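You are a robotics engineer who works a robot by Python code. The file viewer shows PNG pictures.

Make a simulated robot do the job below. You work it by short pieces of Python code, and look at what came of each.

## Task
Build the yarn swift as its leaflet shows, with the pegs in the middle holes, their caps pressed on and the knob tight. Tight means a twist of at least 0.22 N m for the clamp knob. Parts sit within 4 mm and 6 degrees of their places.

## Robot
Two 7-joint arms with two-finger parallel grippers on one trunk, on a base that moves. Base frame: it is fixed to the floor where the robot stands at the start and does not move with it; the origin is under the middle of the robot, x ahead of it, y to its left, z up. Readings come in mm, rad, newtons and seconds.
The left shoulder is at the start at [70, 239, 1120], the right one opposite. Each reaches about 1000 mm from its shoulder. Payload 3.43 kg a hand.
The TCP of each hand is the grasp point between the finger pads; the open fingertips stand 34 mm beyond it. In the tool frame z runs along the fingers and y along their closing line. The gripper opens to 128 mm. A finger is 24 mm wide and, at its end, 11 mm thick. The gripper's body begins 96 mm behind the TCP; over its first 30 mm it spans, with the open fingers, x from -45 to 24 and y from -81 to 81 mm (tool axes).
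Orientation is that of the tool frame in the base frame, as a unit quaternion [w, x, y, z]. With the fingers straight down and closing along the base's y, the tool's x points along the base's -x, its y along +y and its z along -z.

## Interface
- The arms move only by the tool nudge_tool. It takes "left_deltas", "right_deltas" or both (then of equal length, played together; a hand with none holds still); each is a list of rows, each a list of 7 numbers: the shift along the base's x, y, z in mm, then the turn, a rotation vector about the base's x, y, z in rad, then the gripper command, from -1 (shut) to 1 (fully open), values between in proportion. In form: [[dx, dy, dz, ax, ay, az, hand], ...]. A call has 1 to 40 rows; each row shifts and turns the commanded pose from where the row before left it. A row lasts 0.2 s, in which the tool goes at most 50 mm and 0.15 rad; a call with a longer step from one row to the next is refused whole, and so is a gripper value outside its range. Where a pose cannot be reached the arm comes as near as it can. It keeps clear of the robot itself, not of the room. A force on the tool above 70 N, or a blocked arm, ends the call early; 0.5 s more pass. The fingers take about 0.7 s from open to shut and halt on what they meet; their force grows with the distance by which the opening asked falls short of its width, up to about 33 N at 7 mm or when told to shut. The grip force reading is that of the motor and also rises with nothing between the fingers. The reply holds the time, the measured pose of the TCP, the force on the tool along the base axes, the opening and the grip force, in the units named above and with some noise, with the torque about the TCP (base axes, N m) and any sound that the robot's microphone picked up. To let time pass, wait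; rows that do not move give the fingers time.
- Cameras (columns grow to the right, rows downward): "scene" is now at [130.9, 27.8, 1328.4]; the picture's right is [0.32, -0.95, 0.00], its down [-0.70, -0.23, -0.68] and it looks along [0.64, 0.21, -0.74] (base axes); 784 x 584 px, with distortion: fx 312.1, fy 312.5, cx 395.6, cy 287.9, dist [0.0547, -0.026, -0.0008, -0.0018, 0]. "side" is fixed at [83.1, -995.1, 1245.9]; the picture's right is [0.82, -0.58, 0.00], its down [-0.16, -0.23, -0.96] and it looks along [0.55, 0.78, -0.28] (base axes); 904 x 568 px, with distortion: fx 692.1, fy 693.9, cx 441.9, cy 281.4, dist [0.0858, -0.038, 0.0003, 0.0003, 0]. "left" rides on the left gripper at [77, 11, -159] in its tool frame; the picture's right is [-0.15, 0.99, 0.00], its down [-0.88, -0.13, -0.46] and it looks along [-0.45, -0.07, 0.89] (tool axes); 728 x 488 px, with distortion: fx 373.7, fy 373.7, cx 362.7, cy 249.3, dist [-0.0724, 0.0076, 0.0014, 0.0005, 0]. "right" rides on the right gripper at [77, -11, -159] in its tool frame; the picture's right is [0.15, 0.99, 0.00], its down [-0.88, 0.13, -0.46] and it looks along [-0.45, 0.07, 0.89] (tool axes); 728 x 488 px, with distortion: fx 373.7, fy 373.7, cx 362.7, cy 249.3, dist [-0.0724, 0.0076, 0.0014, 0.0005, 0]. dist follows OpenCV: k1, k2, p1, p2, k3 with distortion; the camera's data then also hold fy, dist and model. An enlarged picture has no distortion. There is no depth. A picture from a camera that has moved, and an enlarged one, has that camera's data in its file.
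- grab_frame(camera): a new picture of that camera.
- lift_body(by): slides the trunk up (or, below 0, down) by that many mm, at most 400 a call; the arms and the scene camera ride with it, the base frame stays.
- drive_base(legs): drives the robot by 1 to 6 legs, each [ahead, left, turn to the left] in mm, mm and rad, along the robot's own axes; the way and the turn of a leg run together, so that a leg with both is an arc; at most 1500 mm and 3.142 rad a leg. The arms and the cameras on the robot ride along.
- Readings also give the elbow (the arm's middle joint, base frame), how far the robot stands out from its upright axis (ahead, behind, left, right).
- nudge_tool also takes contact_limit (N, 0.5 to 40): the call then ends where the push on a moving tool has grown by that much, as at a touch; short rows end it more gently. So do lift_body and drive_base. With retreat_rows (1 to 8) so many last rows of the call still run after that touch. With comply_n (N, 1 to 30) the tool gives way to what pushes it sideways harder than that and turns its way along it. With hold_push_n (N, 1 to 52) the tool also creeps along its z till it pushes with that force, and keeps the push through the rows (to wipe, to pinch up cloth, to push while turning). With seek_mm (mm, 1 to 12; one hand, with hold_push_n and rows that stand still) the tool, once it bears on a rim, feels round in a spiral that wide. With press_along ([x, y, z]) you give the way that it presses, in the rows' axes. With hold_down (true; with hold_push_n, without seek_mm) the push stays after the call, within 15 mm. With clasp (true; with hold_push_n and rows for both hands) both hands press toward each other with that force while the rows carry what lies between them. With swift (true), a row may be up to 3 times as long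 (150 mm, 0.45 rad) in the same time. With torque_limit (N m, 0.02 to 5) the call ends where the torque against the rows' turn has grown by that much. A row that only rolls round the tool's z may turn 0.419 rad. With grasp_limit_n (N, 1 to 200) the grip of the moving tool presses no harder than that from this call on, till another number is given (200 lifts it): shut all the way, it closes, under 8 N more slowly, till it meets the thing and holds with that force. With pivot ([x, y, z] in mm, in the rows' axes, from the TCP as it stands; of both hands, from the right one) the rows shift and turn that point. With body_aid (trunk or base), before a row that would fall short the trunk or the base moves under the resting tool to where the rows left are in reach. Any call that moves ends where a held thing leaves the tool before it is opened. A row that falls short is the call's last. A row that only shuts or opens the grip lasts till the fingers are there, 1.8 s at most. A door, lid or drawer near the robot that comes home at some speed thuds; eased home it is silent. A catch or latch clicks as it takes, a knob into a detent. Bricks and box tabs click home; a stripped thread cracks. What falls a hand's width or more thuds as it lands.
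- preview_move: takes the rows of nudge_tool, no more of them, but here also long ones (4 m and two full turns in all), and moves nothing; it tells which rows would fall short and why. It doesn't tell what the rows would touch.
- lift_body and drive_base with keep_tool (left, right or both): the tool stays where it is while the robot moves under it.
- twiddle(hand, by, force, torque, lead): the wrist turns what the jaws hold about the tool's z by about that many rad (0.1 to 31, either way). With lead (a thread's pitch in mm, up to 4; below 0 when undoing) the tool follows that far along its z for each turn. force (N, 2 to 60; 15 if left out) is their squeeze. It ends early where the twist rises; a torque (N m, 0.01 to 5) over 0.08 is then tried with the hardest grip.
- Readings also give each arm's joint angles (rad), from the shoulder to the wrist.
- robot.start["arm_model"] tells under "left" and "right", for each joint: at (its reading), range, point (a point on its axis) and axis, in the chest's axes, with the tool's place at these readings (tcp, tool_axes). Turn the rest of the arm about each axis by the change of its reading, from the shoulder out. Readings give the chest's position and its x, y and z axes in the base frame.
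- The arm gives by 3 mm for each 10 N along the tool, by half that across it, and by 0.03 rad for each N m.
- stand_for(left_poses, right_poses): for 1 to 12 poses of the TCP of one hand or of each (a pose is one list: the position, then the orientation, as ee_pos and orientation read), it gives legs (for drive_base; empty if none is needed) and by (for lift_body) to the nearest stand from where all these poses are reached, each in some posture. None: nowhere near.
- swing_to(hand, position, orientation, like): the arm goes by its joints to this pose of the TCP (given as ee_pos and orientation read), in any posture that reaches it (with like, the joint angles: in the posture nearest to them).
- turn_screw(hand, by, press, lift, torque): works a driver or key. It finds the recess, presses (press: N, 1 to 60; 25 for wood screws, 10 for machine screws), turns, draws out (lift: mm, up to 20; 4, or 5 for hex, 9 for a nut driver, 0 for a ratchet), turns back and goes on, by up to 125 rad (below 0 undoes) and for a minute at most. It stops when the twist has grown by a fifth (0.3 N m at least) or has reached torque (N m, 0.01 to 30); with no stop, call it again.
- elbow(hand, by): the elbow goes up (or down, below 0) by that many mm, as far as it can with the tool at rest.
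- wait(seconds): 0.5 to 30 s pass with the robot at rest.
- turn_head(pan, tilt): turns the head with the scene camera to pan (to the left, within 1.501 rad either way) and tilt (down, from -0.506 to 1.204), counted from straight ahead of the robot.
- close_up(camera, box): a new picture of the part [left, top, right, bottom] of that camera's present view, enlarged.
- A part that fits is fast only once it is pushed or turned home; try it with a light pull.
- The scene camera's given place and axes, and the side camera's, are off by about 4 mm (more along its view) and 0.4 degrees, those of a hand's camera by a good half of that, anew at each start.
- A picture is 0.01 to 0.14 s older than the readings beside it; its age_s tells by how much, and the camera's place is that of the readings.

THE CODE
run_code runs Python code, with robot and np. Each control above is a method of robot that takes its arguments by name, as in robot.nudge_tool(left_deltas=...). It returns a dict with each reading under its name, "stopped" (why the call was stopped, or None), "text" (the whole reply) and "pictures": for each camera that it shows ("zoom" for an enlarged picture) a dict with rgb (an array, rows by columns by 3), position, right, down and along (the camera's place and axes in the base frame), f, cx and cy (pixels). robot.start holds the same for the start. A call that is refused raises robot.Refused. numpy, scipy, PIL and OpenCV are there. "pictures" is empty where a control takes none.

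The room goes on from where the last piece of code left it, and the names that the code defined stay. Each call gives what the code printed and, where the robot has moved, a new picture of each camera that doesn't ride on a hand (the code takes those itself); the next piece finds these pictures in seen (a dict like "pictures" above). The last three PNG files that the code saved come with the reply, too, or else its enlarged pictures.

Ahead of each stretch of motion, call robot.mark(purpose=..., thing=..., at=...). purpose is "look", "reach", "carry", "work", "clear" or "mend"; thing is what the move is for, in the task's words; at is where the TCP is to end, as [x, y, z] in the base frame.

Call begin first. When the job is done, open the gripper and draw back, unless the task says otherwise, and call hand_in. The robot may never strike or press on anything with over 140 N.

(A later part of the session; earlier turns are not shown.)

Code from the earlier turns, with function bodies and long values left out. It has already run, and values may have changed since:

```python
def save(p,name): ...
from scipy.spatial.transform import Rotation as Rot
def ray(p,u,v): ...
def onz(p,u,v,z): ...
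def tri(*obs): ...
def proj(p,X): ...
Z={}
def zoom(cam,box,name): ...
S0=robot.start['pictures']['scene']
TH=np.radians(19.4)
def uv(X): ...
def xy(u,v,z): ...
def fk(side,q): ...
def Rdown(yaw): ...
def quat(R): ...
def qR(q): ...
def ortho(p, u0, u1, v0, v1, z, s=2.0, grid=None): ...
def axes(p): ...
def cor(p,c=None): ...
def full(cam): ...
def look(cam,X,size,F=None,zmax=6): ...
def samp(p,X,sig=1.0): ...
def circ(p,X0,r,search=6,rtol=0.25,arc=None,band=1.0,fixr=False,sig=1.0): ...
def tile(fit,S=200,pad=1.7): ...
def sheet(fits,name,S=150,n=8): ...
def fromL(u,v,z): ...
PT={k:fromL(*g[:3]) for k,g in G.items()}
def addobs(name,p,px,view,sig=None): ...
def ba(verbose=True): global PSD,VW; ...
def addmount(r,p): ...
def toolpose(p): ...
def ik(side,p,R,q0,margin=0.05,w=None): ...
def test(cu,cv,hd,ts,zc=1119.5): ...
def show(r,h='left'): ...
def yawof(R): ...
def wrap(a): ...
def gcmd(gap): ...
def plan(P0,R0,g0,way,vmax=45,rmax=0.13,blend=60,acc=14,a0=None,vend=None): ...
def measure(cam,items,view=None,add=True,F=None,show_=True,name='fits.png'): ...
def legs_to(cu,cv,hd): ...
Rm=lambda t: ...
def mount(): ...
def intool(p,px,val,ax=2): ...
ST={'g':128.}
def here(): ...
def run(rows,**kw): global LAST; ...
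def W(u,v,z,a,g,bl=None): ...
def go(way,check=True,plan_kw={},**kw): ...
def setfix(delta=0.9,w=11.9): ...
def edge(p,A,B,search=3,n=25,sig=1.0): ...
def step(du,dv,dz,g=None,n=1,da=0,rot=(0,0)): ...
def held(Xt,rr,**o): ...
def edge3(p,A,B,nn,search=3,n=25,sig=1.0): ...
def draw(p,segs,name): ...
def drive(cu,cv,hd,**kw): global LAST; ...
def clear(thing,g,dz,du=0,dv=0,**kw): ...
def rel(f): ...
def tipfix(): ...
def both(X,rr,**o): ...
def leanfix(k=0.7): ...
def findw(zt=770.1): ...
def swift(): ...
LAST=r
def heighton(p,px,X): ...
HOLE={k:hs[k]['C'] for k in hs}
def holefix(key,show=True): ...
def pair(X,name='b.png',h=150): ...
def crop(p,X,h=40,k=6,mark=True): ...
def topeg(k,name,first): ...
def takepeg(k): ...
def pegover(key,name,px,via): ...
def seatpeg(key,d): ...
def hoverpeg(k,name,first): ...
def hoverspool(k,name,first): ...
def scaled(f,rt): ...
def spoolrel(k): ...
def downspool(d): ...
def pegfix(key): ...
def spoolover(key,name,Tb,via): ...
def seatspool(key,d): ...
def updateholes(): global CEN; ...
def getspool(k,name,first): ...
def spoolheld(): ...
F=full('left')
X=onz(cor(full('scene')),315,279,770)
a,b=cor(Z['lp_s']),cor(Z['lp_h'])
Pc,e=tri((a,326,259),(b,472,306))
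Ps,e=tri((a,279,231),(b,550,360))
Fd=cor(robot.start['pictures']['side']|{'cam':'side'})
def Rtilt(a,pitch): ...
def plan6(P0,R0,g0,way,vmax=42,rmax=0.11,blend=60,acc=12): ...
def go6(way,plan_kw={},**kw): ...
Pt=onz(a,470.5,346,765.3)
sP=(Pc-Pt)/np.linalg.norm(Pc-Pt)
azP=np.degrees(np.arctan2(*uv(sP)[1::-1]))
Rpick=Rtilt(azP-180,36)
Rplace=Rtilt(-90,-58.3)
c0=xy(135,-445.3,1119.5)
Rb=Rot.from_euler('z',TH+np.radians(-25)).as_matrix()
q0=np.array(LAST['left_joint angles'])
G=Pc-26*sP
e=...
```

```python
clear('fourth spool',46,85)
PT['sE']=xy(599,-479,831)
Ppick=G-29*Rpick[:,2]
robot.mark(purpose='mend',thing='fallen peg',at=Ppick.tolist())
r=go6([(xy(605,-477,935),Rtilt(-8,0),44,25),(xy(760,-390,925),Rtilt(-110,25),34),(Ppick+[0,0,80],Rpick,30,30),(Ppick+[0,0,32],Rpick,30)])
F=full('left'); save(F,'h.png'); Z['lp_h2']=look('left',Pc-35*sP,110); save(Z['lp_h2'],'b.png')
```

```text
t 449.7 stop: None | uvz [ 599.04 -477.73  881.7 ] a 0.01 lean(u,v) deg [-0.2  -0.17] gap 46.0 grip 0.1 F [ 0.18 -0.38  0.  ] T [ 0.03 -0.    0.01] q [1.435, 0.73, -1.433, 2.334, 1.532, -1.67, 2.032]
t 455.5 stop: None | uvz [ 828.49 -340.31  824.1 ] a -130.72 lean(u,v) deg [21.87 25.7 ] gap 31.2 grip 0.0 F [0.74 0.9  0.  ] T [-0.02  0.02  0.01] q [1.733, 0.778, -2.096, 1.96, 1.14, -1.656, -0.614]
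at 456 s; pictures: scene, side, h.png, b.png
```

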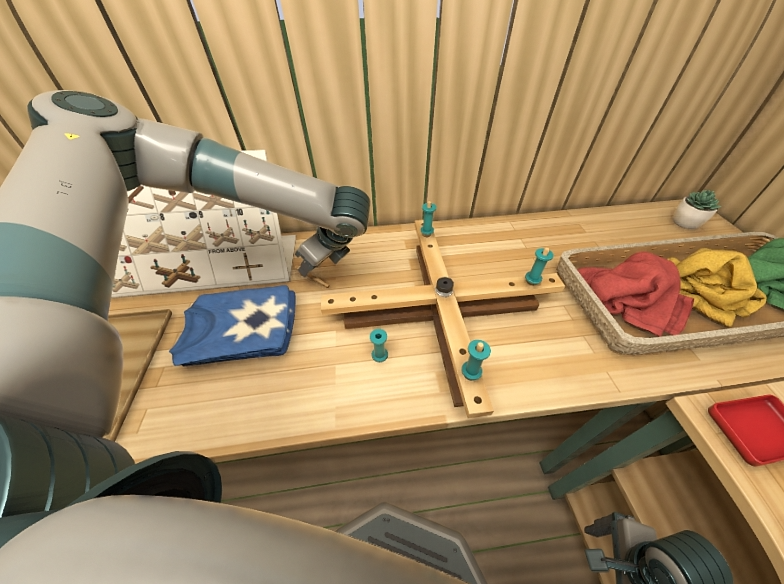

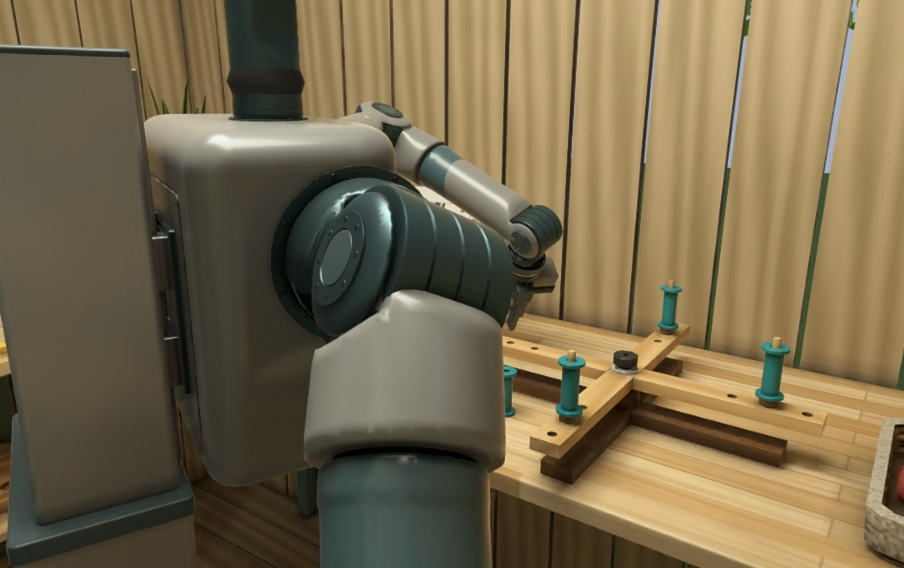

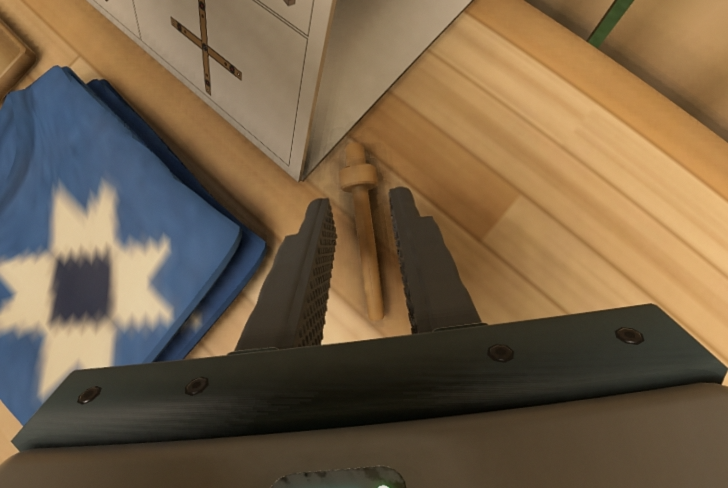

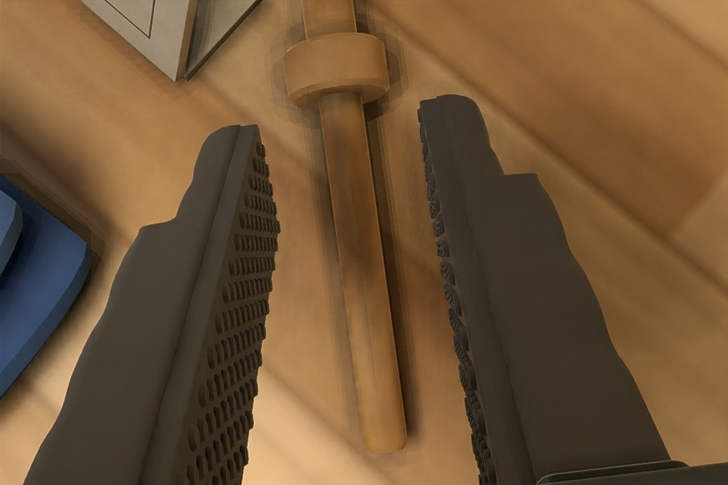

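```python
c=cor(Z['lp_h2']); t,R=toolpose(Z['lp_h2'])
Pc2=onz(c,339,96,772.3); Pt2=onz(c,387,445,766); s2=(Pc2-Pt2); print(uv(Pc2),uv(Pt2),np.linalg.norm(s2)); s2/=np.linalg.norm(s2)
az2=np.degrees(np.arctan2(*uv(s2)[1::-1])); print('azimuth',az2,'tool',yawof(R)+180)
G2=Pc2-26*s2; d=uv(G2-29*R[:,2]-t); print(d)
low=t[2]+34*R[2,2]-12*abs(R[2,0]); print('lowest corner',low)
rows=step(d[0],d[1],-14,n=3,da=az2-(yawof(R)+180))+step(0,0,-(low-761-14-5),n=3)+step(0,0,-9,n=5)+step(0,0,1.5)
r=run(rows,contact_limit=3,retreat_rows=1)
F=full('left'); t,R=toolpose(F); print('lowest corner',t[2]+34*R[2,2]-12*abs(R[2,0])); Z['lp_h3']=look('left',Pc2-25*s2,110); save(Z['lp_h3'],'b.png')
```

```text
[ 855.6  -306.08  772.3 ] [ 803.73 -367.71  766.  ] 80.78794771319164
azimuth 49.91605427011402 tool 49.26858075921743
[ -0.24   1.35 -30.49]
lowest corner 789.6507710594882
t 458.5 stop: stopped in row 12 (left hand): the force on the tool changed by as much as was asked; the commanded pose now lies on the row's line, as far along as the tool got | uvz [ 828.45 -338.71  794.4 ] a -130.13 lean(u,v) deg [21.65 25.89] gap 31.2 grip 0.0 F [ 0.88 -0.52 -0.1 ] T [-0.03  0.    0.  ] q [1.677, 0.768, -2.105, 1.934, 1.1, -1.63, -0.588]
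   >> stopped in row 12 (left hand): the force on the tool changed by as much as was asked; the commanded pose now lies on the row's line, as far along as the tool got
lowest corner 759.7561881860057
at 458 s; pictures: scene, side, b.png
```

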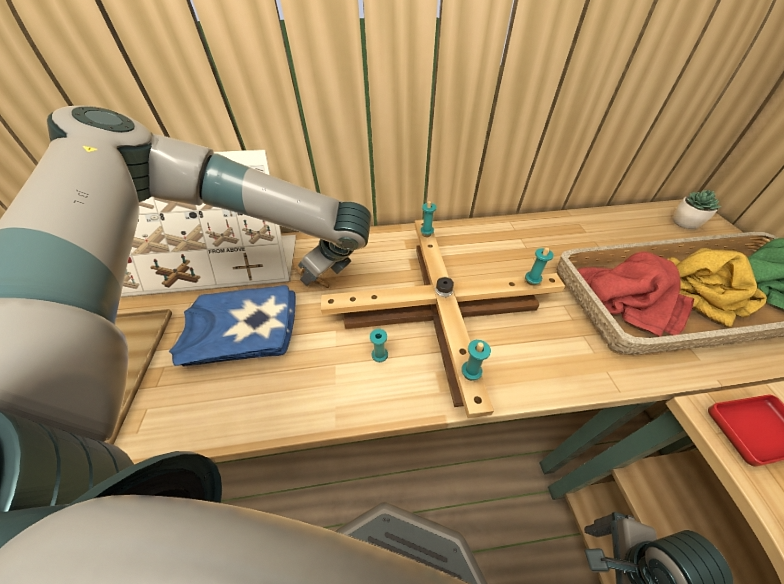

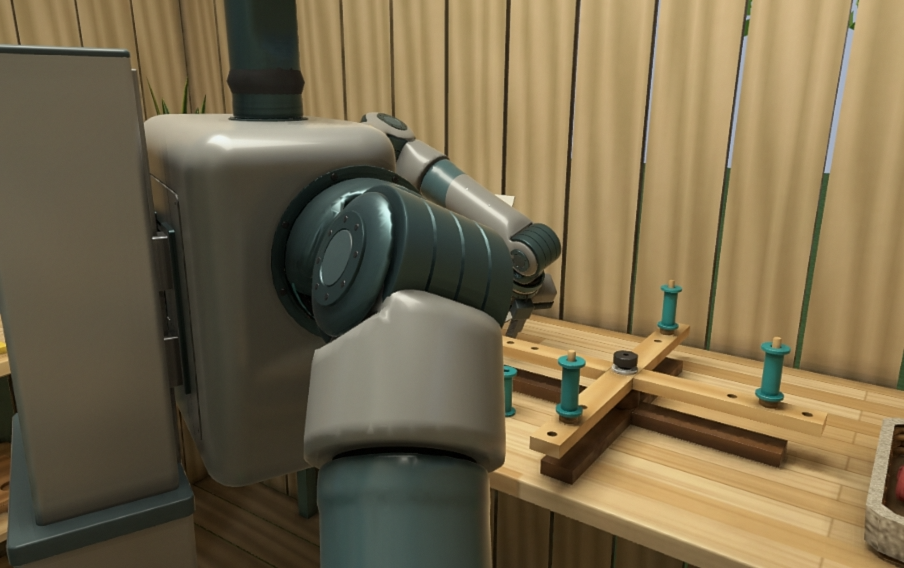

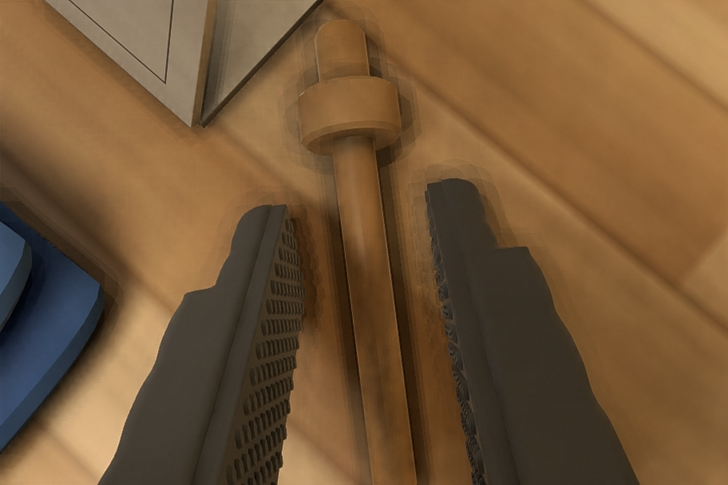

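```python
r=run(step(0,0,0,g=0))
F=full('left'); t,R=toolpose(F); Z['lp_h4']=look('left',t+R@[15,0,35],80,F); save(Z['lp_h4'],'a.png')
if 7<r['left_finger_gap']<11:
    pT=R.T@xy(np.cos(np.radians(49.9))*np.cos(np.radians(4.4)),np.sin(np.radians(49.9))*np.cos(np.radians(4.4)),np.sin(np.radians(4.4))); print('peg axis in tool',pT)
    CT=R.T@(np.r_[Pc2[:2],771.5]-t); print('collar top in tool',CT); CT[1]=0
    ang=np.degrees(np.arctan2(pT[2],pT[0])); Rplace=Rtilt(-90,-(90-ang)); print(ang)
    Pover=HOLE['hl']+[0,0,10+15+14]-Rplace@CT
    robot.mark(purpose='mend',thing='fallen peg',at=(Pover-[0,0,29]).tolist())
    t,R=here()
    r=go6([(t+[0,0,90],R,0,40),(xy(760,-375,950),Rtilt(-108,-15),0),(Pover+[0,0,40],Rplace,0,25),(Pover,Rplace,0)],plan_kw=dict(rmax=0.1))
    F=full('left'); save(F,'h.png'); pair(HOLE['hl']+[0,0,30],h=200)
```

```text
t 459.0 stop: None | uvz [ 828.22 -338.28  794.61] a -130.23 lean(u,v) deg [21.63 25.93] gap 8.4 grip 33.5 F [ 0.02 -0.54  1.1 ] T [-0.01  0.    0.  ] q [1.677, 0.77, -2.107, 1.936, 1.1, -1.63, -0.59]
   >> left_mean force: [0.34, -0.27, 0.6]
peg axis in tool [ 0.85 -0.    0.53]
collar top in tool [21.21  0.66 43.94]
31.688086753845774
t 465.2 stop: None | uvz [ 692.23 -408.5   915.53] a -89.55 lean(u,v) deg [  0.22 -48.66] gap 8.4 grip 33.0 F [-0.23 -0.34 -0.8 ] T [ 0.01  0.01 -0.05] q [1.471, 1.461, -1.709, 2.239, 2.051, -0.487, -0.761]
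at 465 s; pictures: scene, side, a.png, h.png, b.png
```

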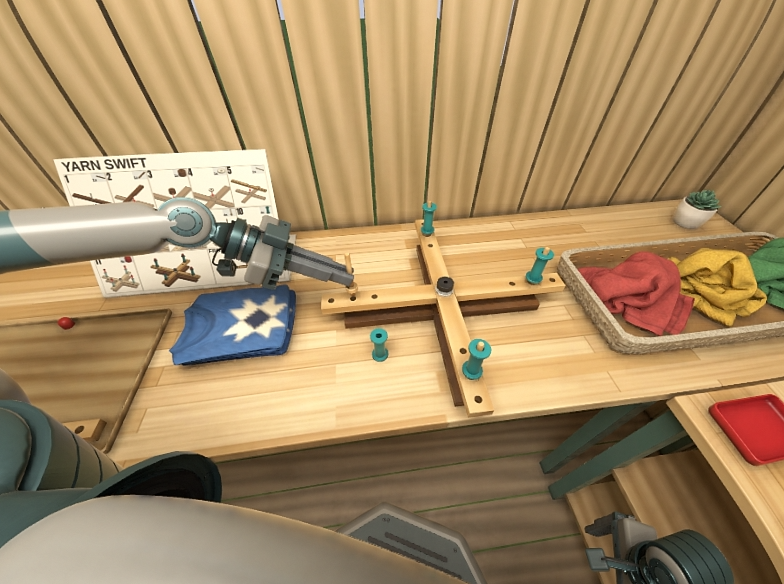

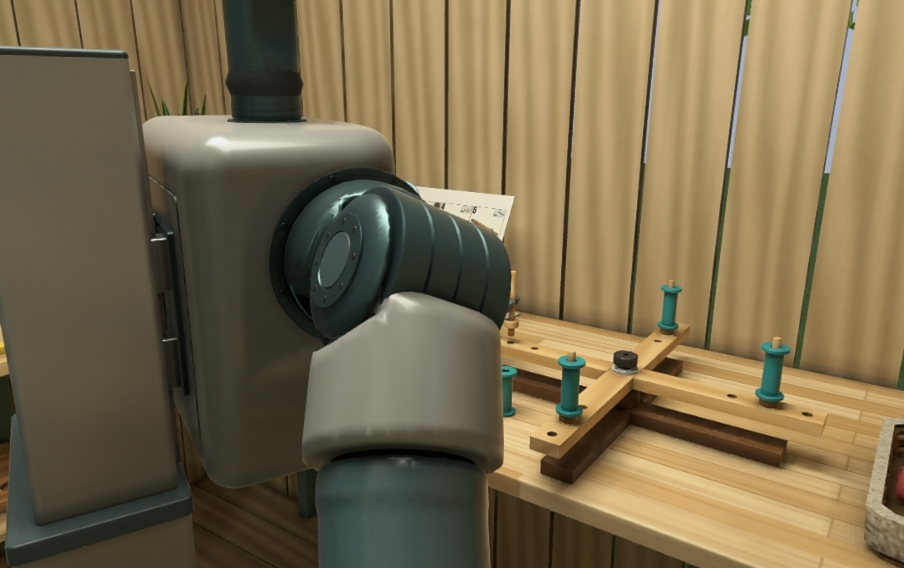

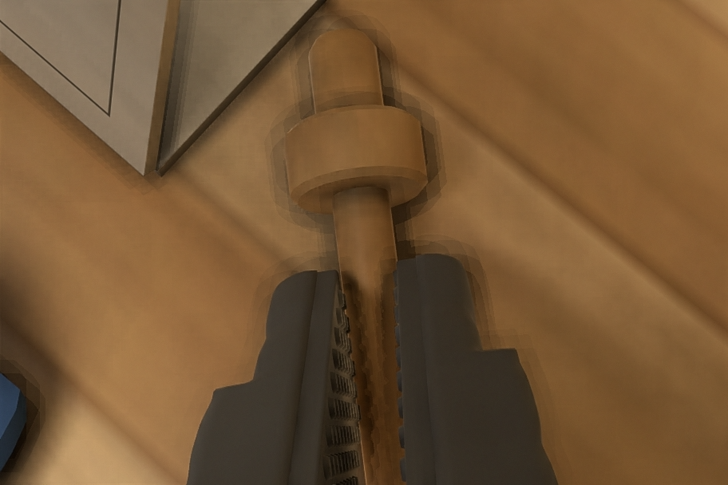

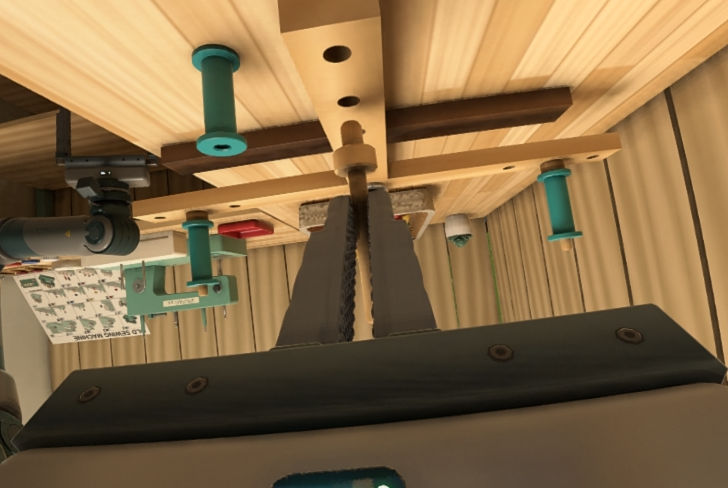

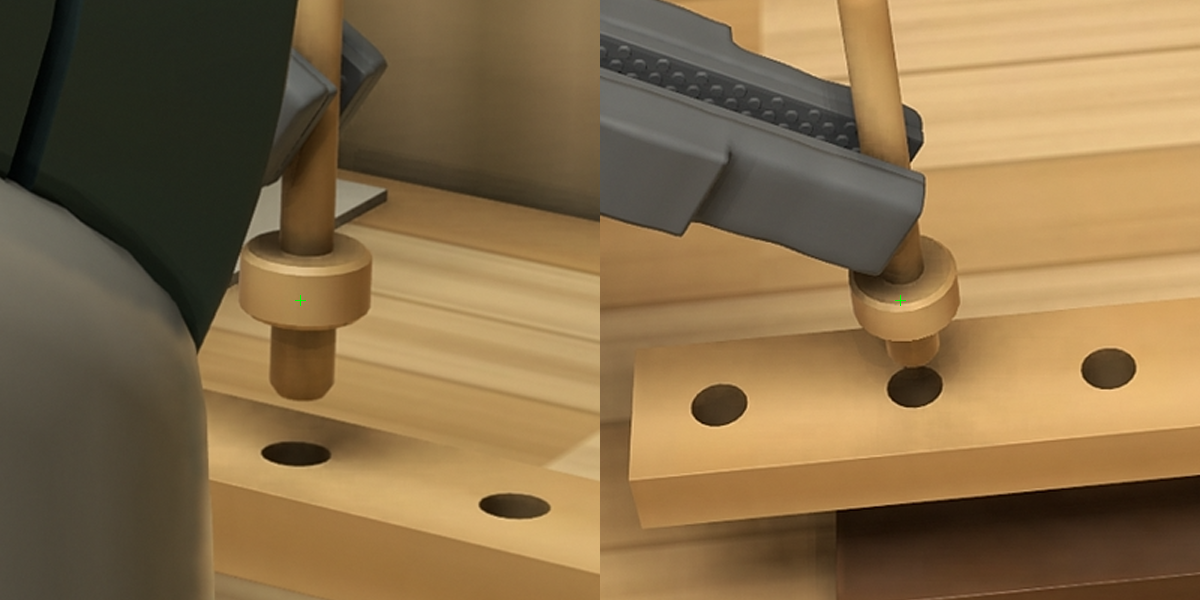

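```python
X0=HOLE['hl']+[0,0,30]; pa,pb=pair(X0,'c.png',h=200)
def unc(p,x,y,k=1.5): return proj(cor(p),X0)[0]+(np.array([x,y])-300)/k
def plane(p,A,B):
    o,d1=ray(cor(p),*A); _,d2=ray(cor(p),*B); n=np.cross(d1,d2); n/=np.linalg.norm(n); return n,n@o
Hh,e=tri((cor(pa),*unc(pa,296,454)),(cor(pb),*unc(pb,314.5,387))); print('hole',uv(Hh),e)
n1,c1=plane(pa,unc(pa,302.3,370),unc(pa,318.5,20)); n2,c2=plane(pb,unc(pb,313.5,348),unc(pb,264,20))
def at(z): return np.linalg.solve([n1,n2,[0,0,1]],[c1,c2,z])
print('stub end',uv(at(849)),'top',uv(at(949)),'to hole',uv(Hh-at(849)))
F=full('left'); t,R=toolpose(F); ph=look('left',HOLE['hl']+[0,0,22],55,F); save(ph,'h.png')
g=circ(ph,HOLE['hl'],6.38,search=4,rtol=0.03,band=0.8); print('hand cam hole',uv(g['C']),g['r'],g['inl'],'model stub',uv(t+R@(CT+25*pT)), 'axis',uv(R@pT))
```

```text
hole [ 693.63 -433.4   835.55] [0.02, 0.02]
stub end [ 692.64 -434.67  849.  ] top [ 695.54 -434.82  949.  ] to hole [  0.99   1.27 -13.45]
hand cam hole [ 693.   -429.88  835.5 ] 6.24569476805968 0.9861111111111112 model stub [ 692.24 -434.64  849.14] axis [-0.  0. -1.]
at 465 s; pictures: c.png, h.png
```

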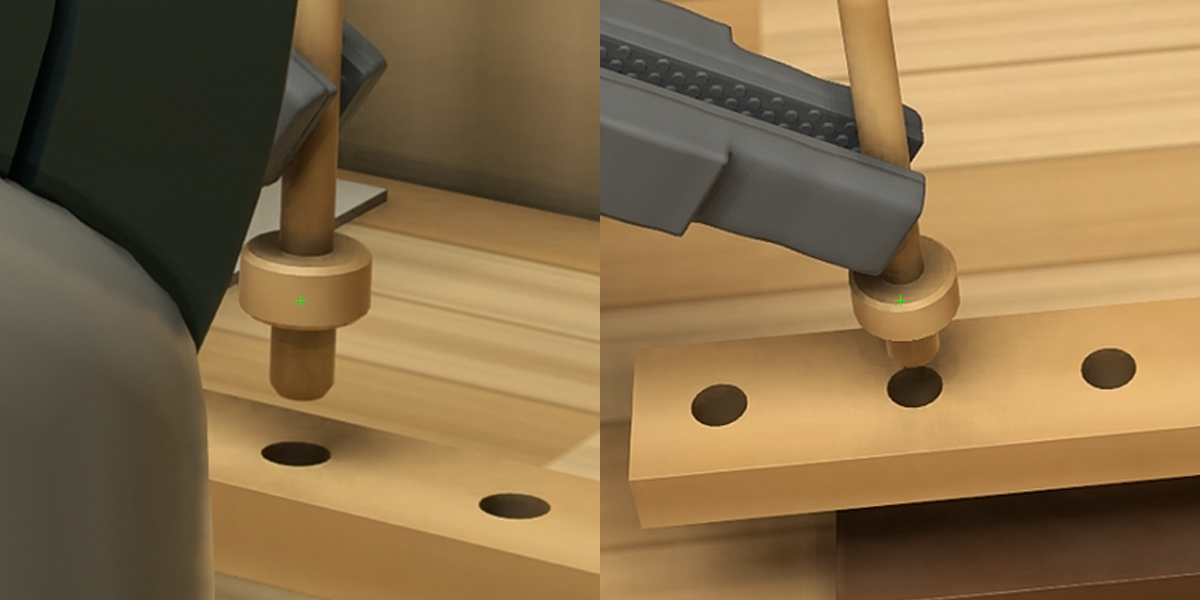

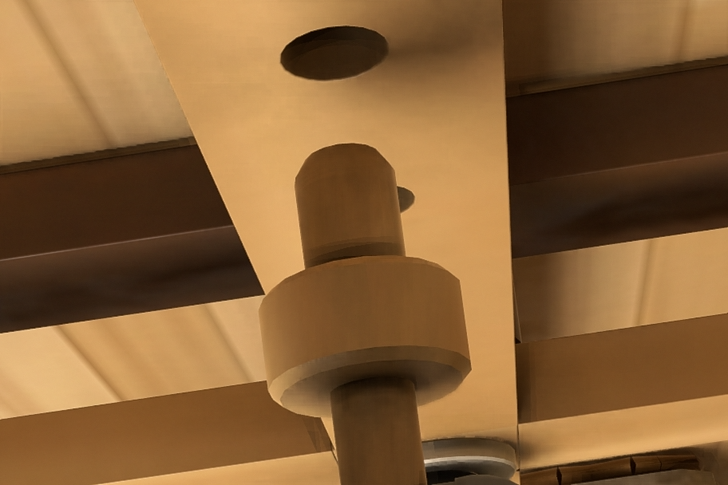

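```python
r=run(step(0.65,1.3,-6,n=2)+step(0,0,-26,n=10),contact_limit=4)
pair(HOLE['hl']+[0,0,5],'c.png'); save(look('left',HOLE['hl']+[0,0,10],55),'h.png')
```

```text
t 468.4 stop: stopped in row 12 (left hand): the force on the tool changed by as much as was asked; the commanded pose now lies on the row's line, as far along as the tool got | uvz [ 694.98 -406.56  887.81] a -89.54 lean(u,v) deg [  0.15 -48.77] gap 8.4 grip 32.9 F [ 0.38 -1.62  0.9 ] T [ 0.01 -0.   -0.03] q [1.415, 1.443, -1.747, 2.211, 2.086, -0.428, -0.864]
   >> stopped in row 12 (left hand): the force on the tool changed by as much as was asked; the commanded pose now lies on the row's line, as far along as the tool got
at 468 s; pictures: scene, side, c.png, h.png
```

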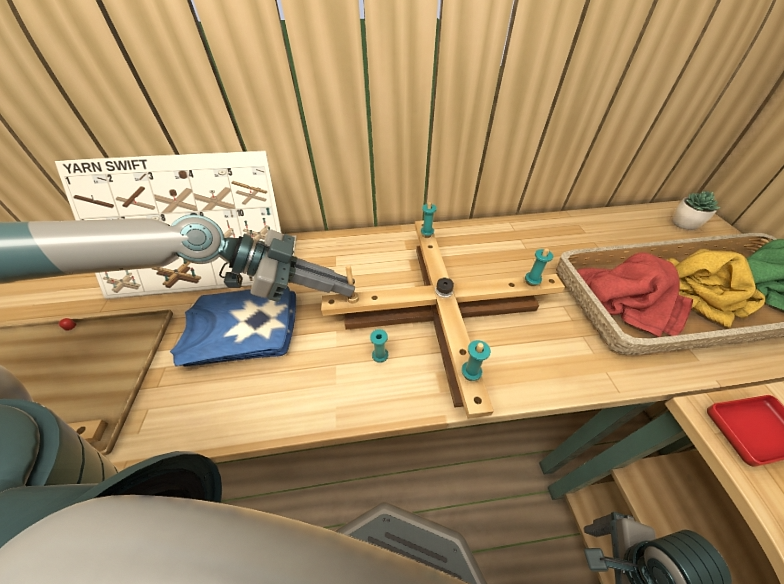

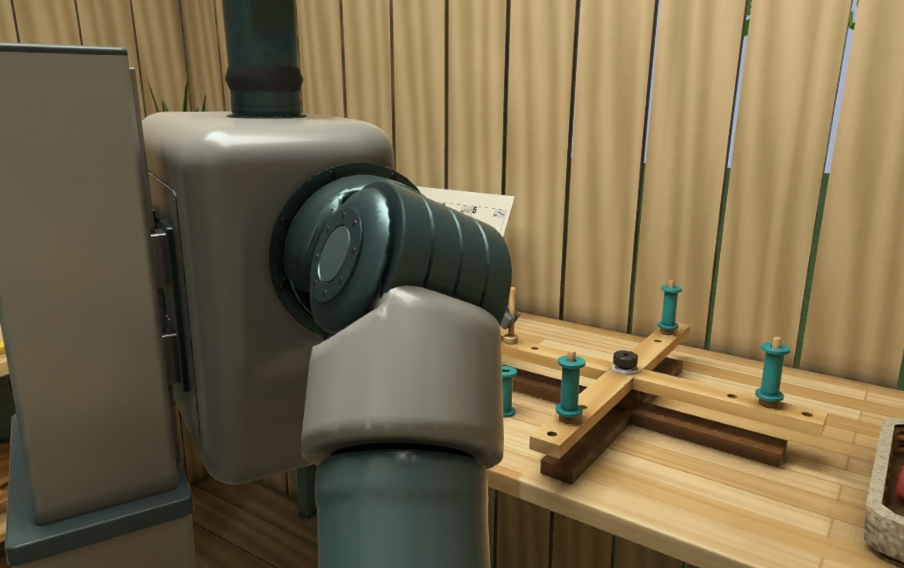

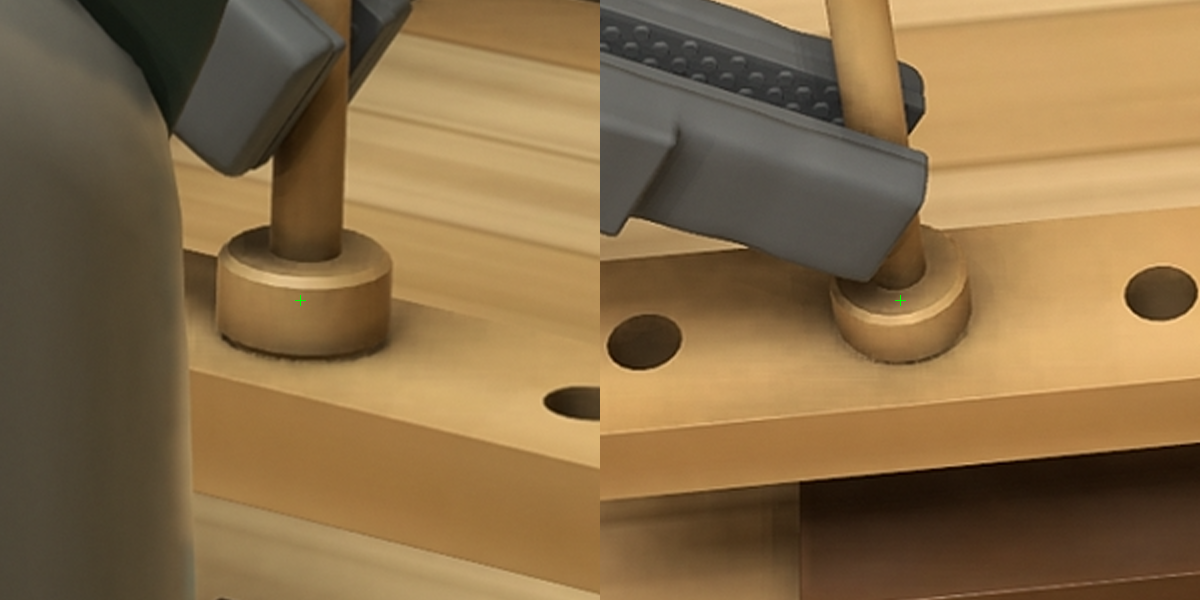

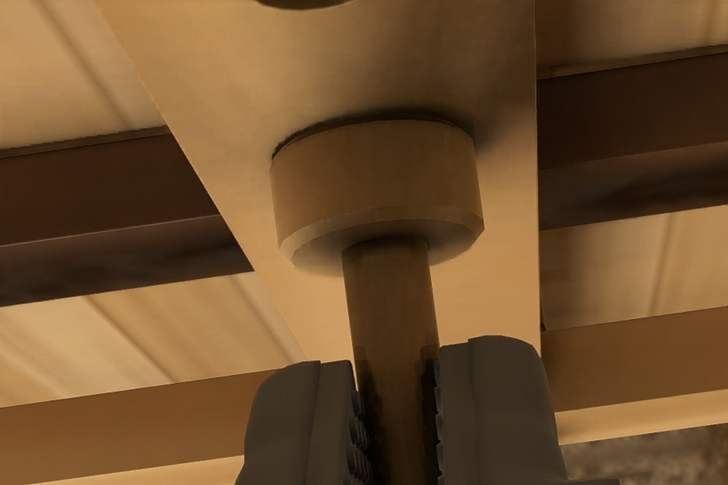

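```python
t,R=here(); robot.mark(purpose='clear',thing='fallen peg, back in its hole',at=(t-45*R[:,2]).tolist())
r=run(step(0,0,0,g=34)+plan6(t,R,34,[(t-45*R[:,2],R,34)]))
robot.mark(purpose='mend',thing='fourth spool',at=xy(599,-479,796).tolist())
r=go6([(xy(697,-355,960),Rtilt(-90,-42),40,40),(xy(695,-375,1005),Rtilt(-70,-5),46,60),(xy(599,-479,995),Rtilt(-5,0),46,50),(xy(599,-479,876),Rtilt(0,0),46)],plan_kw=dict(rmax=0.12,acc=14))
if r:
    g=measure('left',{'sE':(xy(599,-479,830),16.85,dict(search=4,band=0.6,rtol=0.03))},add=False,name='a.png')['sE']; d=rel(g); save(full('left'),'h.png')
```

```text
t 470.0 stop: None | uvz [ 693.56 -368.13  910.99] a -89.39 lean(u,v) deg [  0.11 -48.75] gap 34.4 grip 0.0 F [-0.06  0.44 -0.3 ] T [-0.03  0.01 -0.02] q [1.422, 1.545, -1.691, 2.208, 2.213, -0.534, -0.977]
t 475.6 stop: None | uvz [ 599.48 -478.56  876.77] a -0.11 lean(u,v) deg [-0.15  0.1 ] gap 45.4 grip 0.1 F [-0.3  -0.85  0.1 ] T [-0.02  0.02 -0.02] q [1.723, 0.717, -1.794, 2.33, 1.571, -1.401, 2.035]
left sE [ 598.18 -479.1   830.  ] d [-0.82 -0.1 ] r 16.96 rms 0.04 inl 1.00
target from TCP (u,v,z) [ -0.79  -0.55 -47.64] lean [-0.18  0.08]
at 476 s; pictures: scene, side, a.png, h.png
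```

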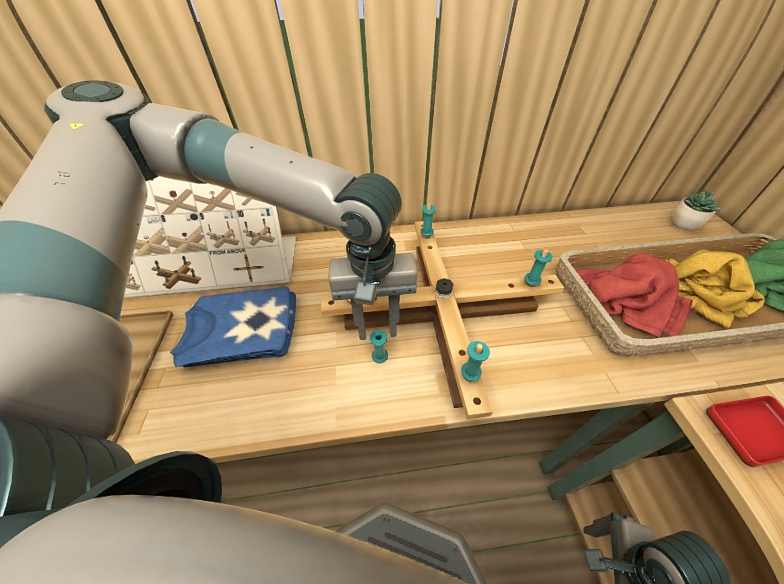

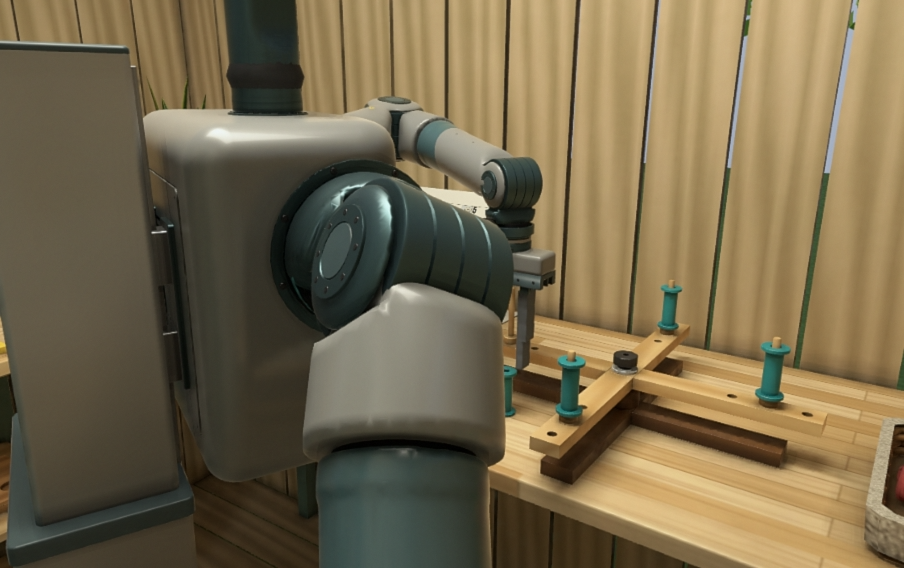

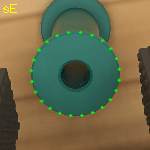

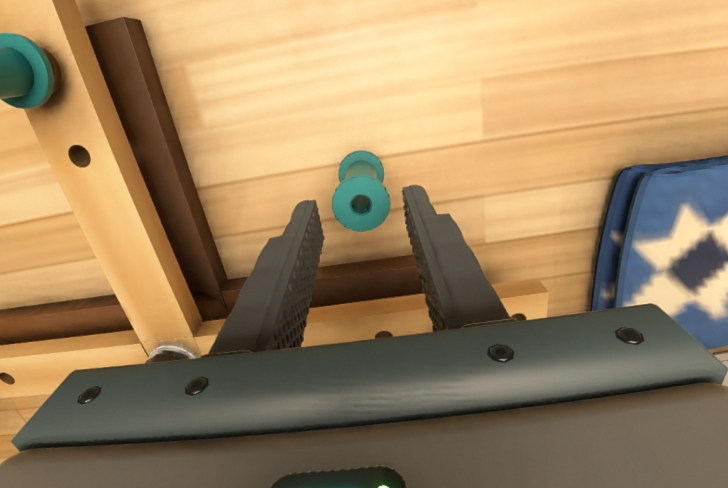

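```python
d[2]=830.3-here()[0][2]
f,T=downspool(d)
if f['inl']>0.6 and abs(f['T'][0])<4 and abs(f['T'][1])<2.5:
    run(step(0,0,0,g=0)); Tt,Tb=spoolheld()
    hu,hv,hz=uv(HOLE['hl']); u0,v0,z0=uv(here()[0])
    robot.mark(purpose='carry',thing='fourth spool',at=xy(hu,hv,881).tolist())
    r=go([W(u0,v0,998,0,0,45),W(hu+Tb[0],hv,998,0,0,22),W(hu+Tb[0],hv,973,0,0)],plan_kw=dict(acc=12,vmax=40))
    g,X,t,R=pegfix('hl'); B=t+R@[Tb[0],Tb[1],35.6]; d=uv(g['C']+[0,0,84]-B); print('foot to peg top',d,'by holes',uv(X+[0,0,84]-B))
    pair(HOLE['hl']+[0,0,94]); save(look('left',t+R@[0,0,30],110),'h.png')
```

```text
t 477.3 stop: None | uvz [ 598.6  -478.79  797.  ] a -0.22 lean(u,v) deg [ 0.18 -0.26] gap 44.5 grip 0.1 F [-0.85 -0.02  0.4 ] T [-0.01  0.03 -0.04] q [1.592, 0.7, -1.887, 2.307, 1.368, -1.335, 2.065]
held: tool axes [  0.5   -0.54 -34.  ] world [ 598.28 -478.82  831.09] r 16.71 rms 0.07 inl 0.92
scaled [ -0.41  -0.68 -32.47]
t 478.3 stop: None | uvz [ 598.76 -478.66  796.98] a -0.21 lean(u,v) deg [ 0.17 -0.24] gap 33.1 grip 33.1 F [-0.13 -0.38 -0.8 ] T [ 0.02  0.   -0.03] q [1.592, 0.7, -1.887, 2.306, 1.37, -1.335, 2.063]
   >> left_mean force: [0.21, -0.3, -0.3]
held: tool axes [  0.31  -0.03 -34.3 ] world [ 598.64 -478.22  831.36] r 16.71 rms 0.07 inl 0.83
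held: tool axes [ 1.03  0.18 31.6 ] world [ 598.1  -478.28  765.46] r 16.95 rms 0.07 inl 0.79
t 481.0 stop: None | uvz [ 695.55 -433.67  971.39] a 0.22 lean(u,v) deg [0.18 0.13] gap 33.1 grip 32.9 F [ 0.47 -0.17 -0.8 ] T [-0.01 -0.02  0.02] q [1.866, 0.881, -1.705, 2.121, 1.773, -1.557, 1.667]
  hole -45 [ 693.63 -477.84  835.5 ] r 6.39 inl 1.00
  hole 45 [ 693.32 -388.15  835.5 ] r 6.41 inl 1.00
  scale 1.0035
  collar [ 694.57 -433.08  844.47] r 11.93 inl 1.00 hole [ 693.73 -433.03  844.47]
foot to peg top [-0.27  0.64 -7.3 ] by holes [-1.1   0.68 -7.3 ]
at 481 s; pictures: scene, side, a.png, b.png, h.png
```

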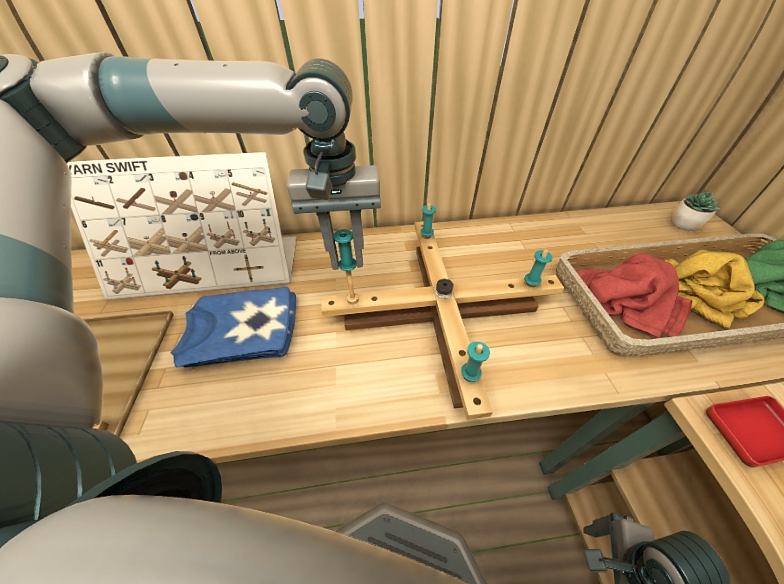

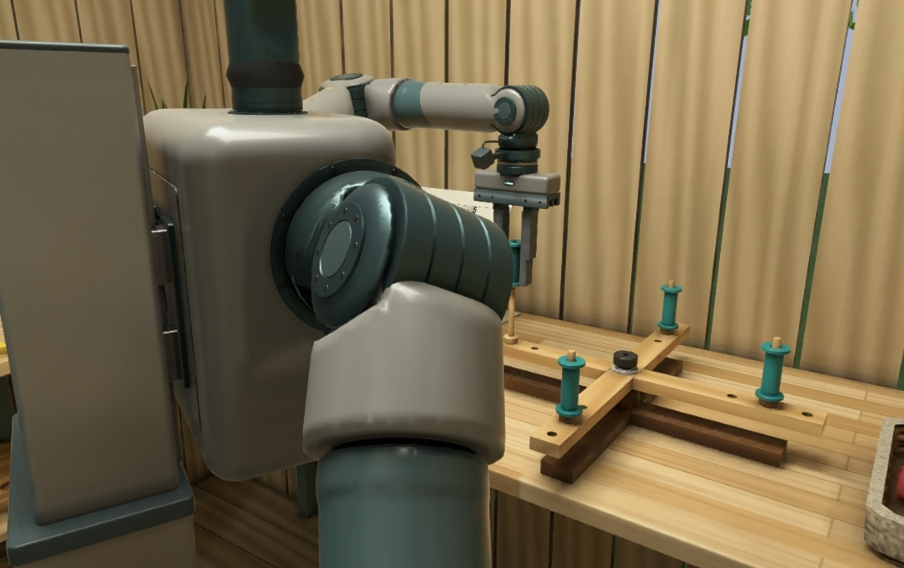

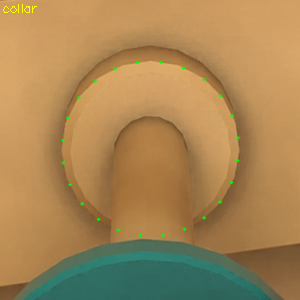

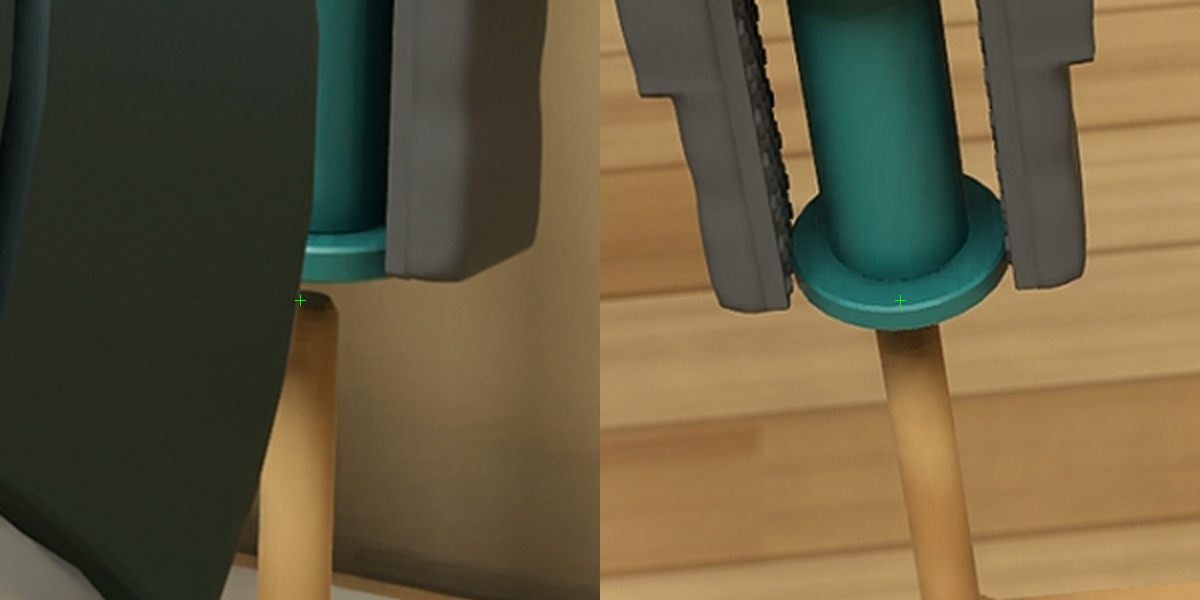

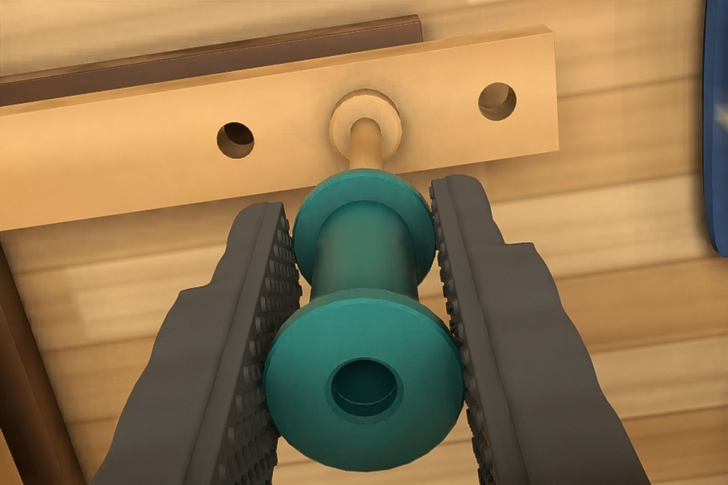

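```python
if seatspool('hl',np.array([-1.6,0.6,d[2]])):
    clear('fourth spool',46,95)
    Fs=full('scene'); X=onz(cor(Fs),66,323,778); print('cap D by the scene camera',uv(X))
    cu,cv_,cz=uv(PT['cD']); robot.mark(purpose='reach',thing='first cap',at=xy(cu,cv_,803).tolist())
    r=go([W(696,-423,992,0,44,20),W(745,-100,985,0,40),W(cu-1,cv_-1,900,0,38,50),W(cu-1,cv_-1,835,0,38)],plan_kw=dict(blend=200,acc=16,vmax=48))
    F=full('left'); save(F,'h.png'); Z['capD']=look('left',PT['cD']-[0,0,10],45,F); save(Z['capD'],'a.png')
    Z['capDs']=look('scene',PT['cD']-[0,0,10],45); save(Z['capDs'],'b.png')
```

```text
t 486.4 stop: stopped in row 24 (left hand): the force on the tool changed by as much as was asked; the commanded pose now lies on the row's line, as far along as the tool got | uvz [ 693.48 -433.46  883.15] a 0.27 lean(u,v) deg [0.2  0.13] gap 33.1 grip 33.1 F [ 0.16  0.16 -0.7 ] T [ 0.01 -0.01 -0.02] q [1.728, 0.885, -1.782, 2.152, 1.6, -1.447, 1.698]
   >> stopped in row 24 (left hand): the force on the tool changed by as much as was asked; the commanded pose now lies on the row's line, as far along as the tool got
TCP z 883.1510472497175
at 486 s; pictures: scene, side, c.png
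```

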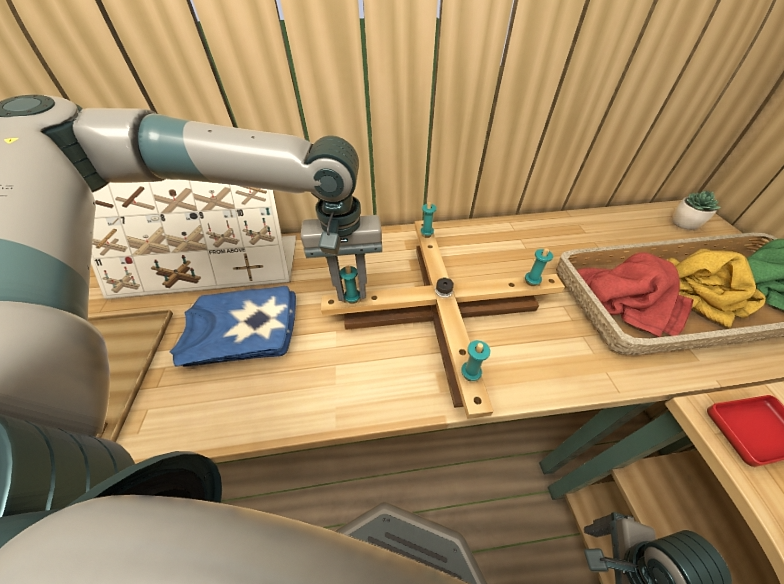

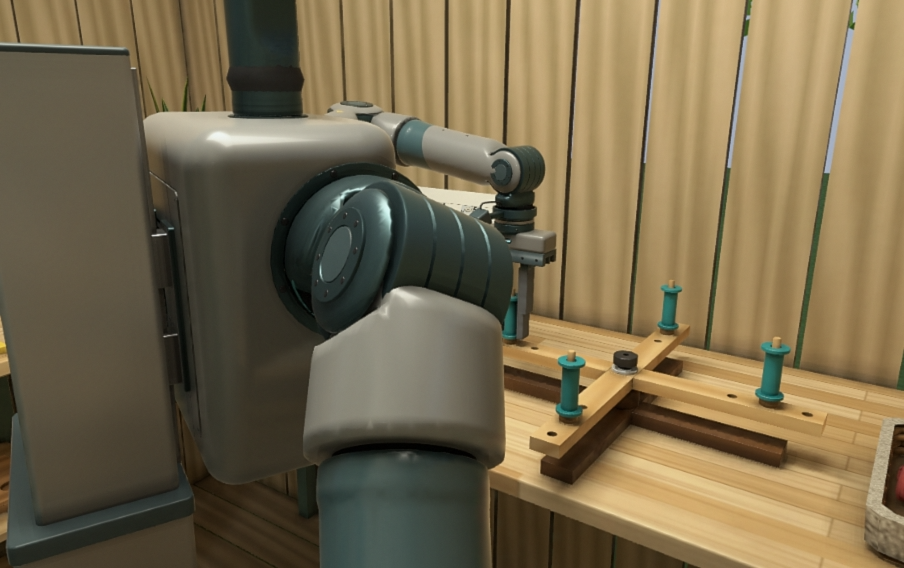

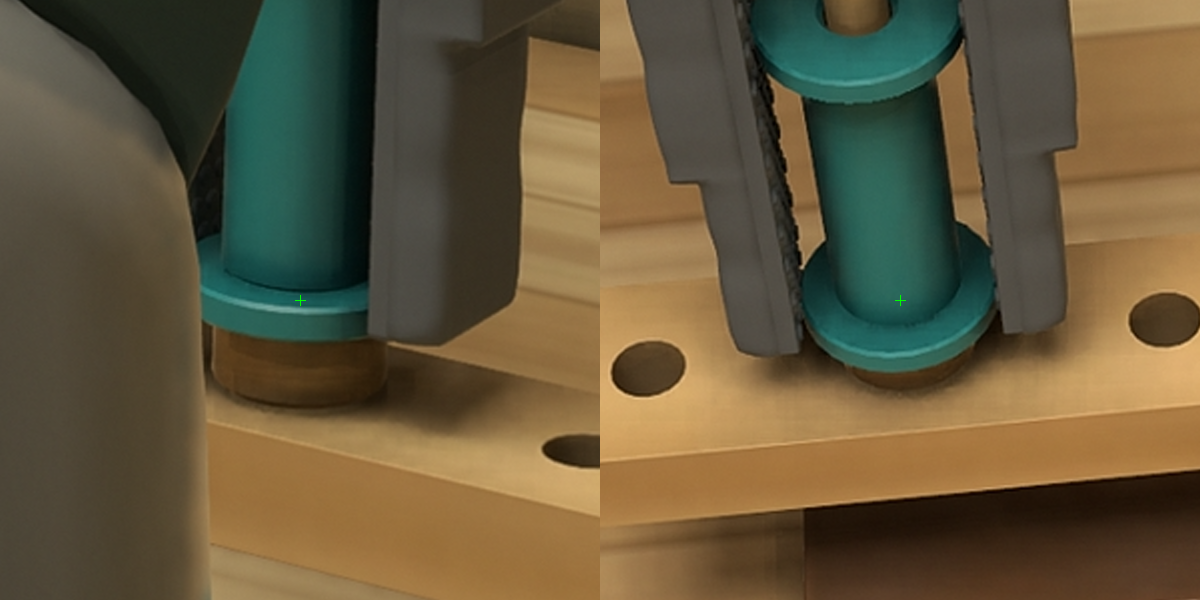

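```python
clear('fourth spool',46,95)
Fs=full('scene'); X=onz(cor(Fs),66,323,778); print('cap D by the scene camera',uv(X))
cu,cv_,cz=uv(PT['cD']); robot.mark(purpose='reach',thing='first cap',at=xy(cu,cv_,803).tolist())
r=go([W(696,-423,992,0,44,20),W(745,-100,985,0,40),W(cu-1,cv_-1,900,0,38,50),W(cu-1,cv_-1,835,0,38)],plan_kw=dict(blend=200,acc=16,vmax=48))
F=full('left'); save(F,'h.png'); Z['capD']=look('left',PT['cD']-[0,0,10],45,F); save(Z['capD'],'a.png')
Z['capDs']=look('scene',PT['cD']-[0,0,10],45); save(Z['capDs'],'b.png')
```

```text
t 488.4 stop: None | uvz [ 693.77 -433.03  976.78] a 0.30 lean(u,v) deg [0.18 0.17] gap 45.8 grip 0.0 F [-0.27 -0.75 -0.8 ] T [ 0.01 -0.   -0.04] q [1.885, 0.883, -1.696, 2.122, 1.798, -1.571, 1.669]
cap D by the scene camera [749.81 178.11 778.  ]
t 492.8 stop: None | uvz [748.64 179.42 836.05] a -0.42 lean(u,v) deg [-0.23 -0.02] gap 39.0 grip 0.0 F [-0.02  0.54 -0.4 ] T [-0.01 -0.01  0.01] q [1.857, 1.836, -1.878, 1.424, 1.501, -1.532, 0.03]
at 493 s; pictures: scene, side, h.png, a.png, b.png
```

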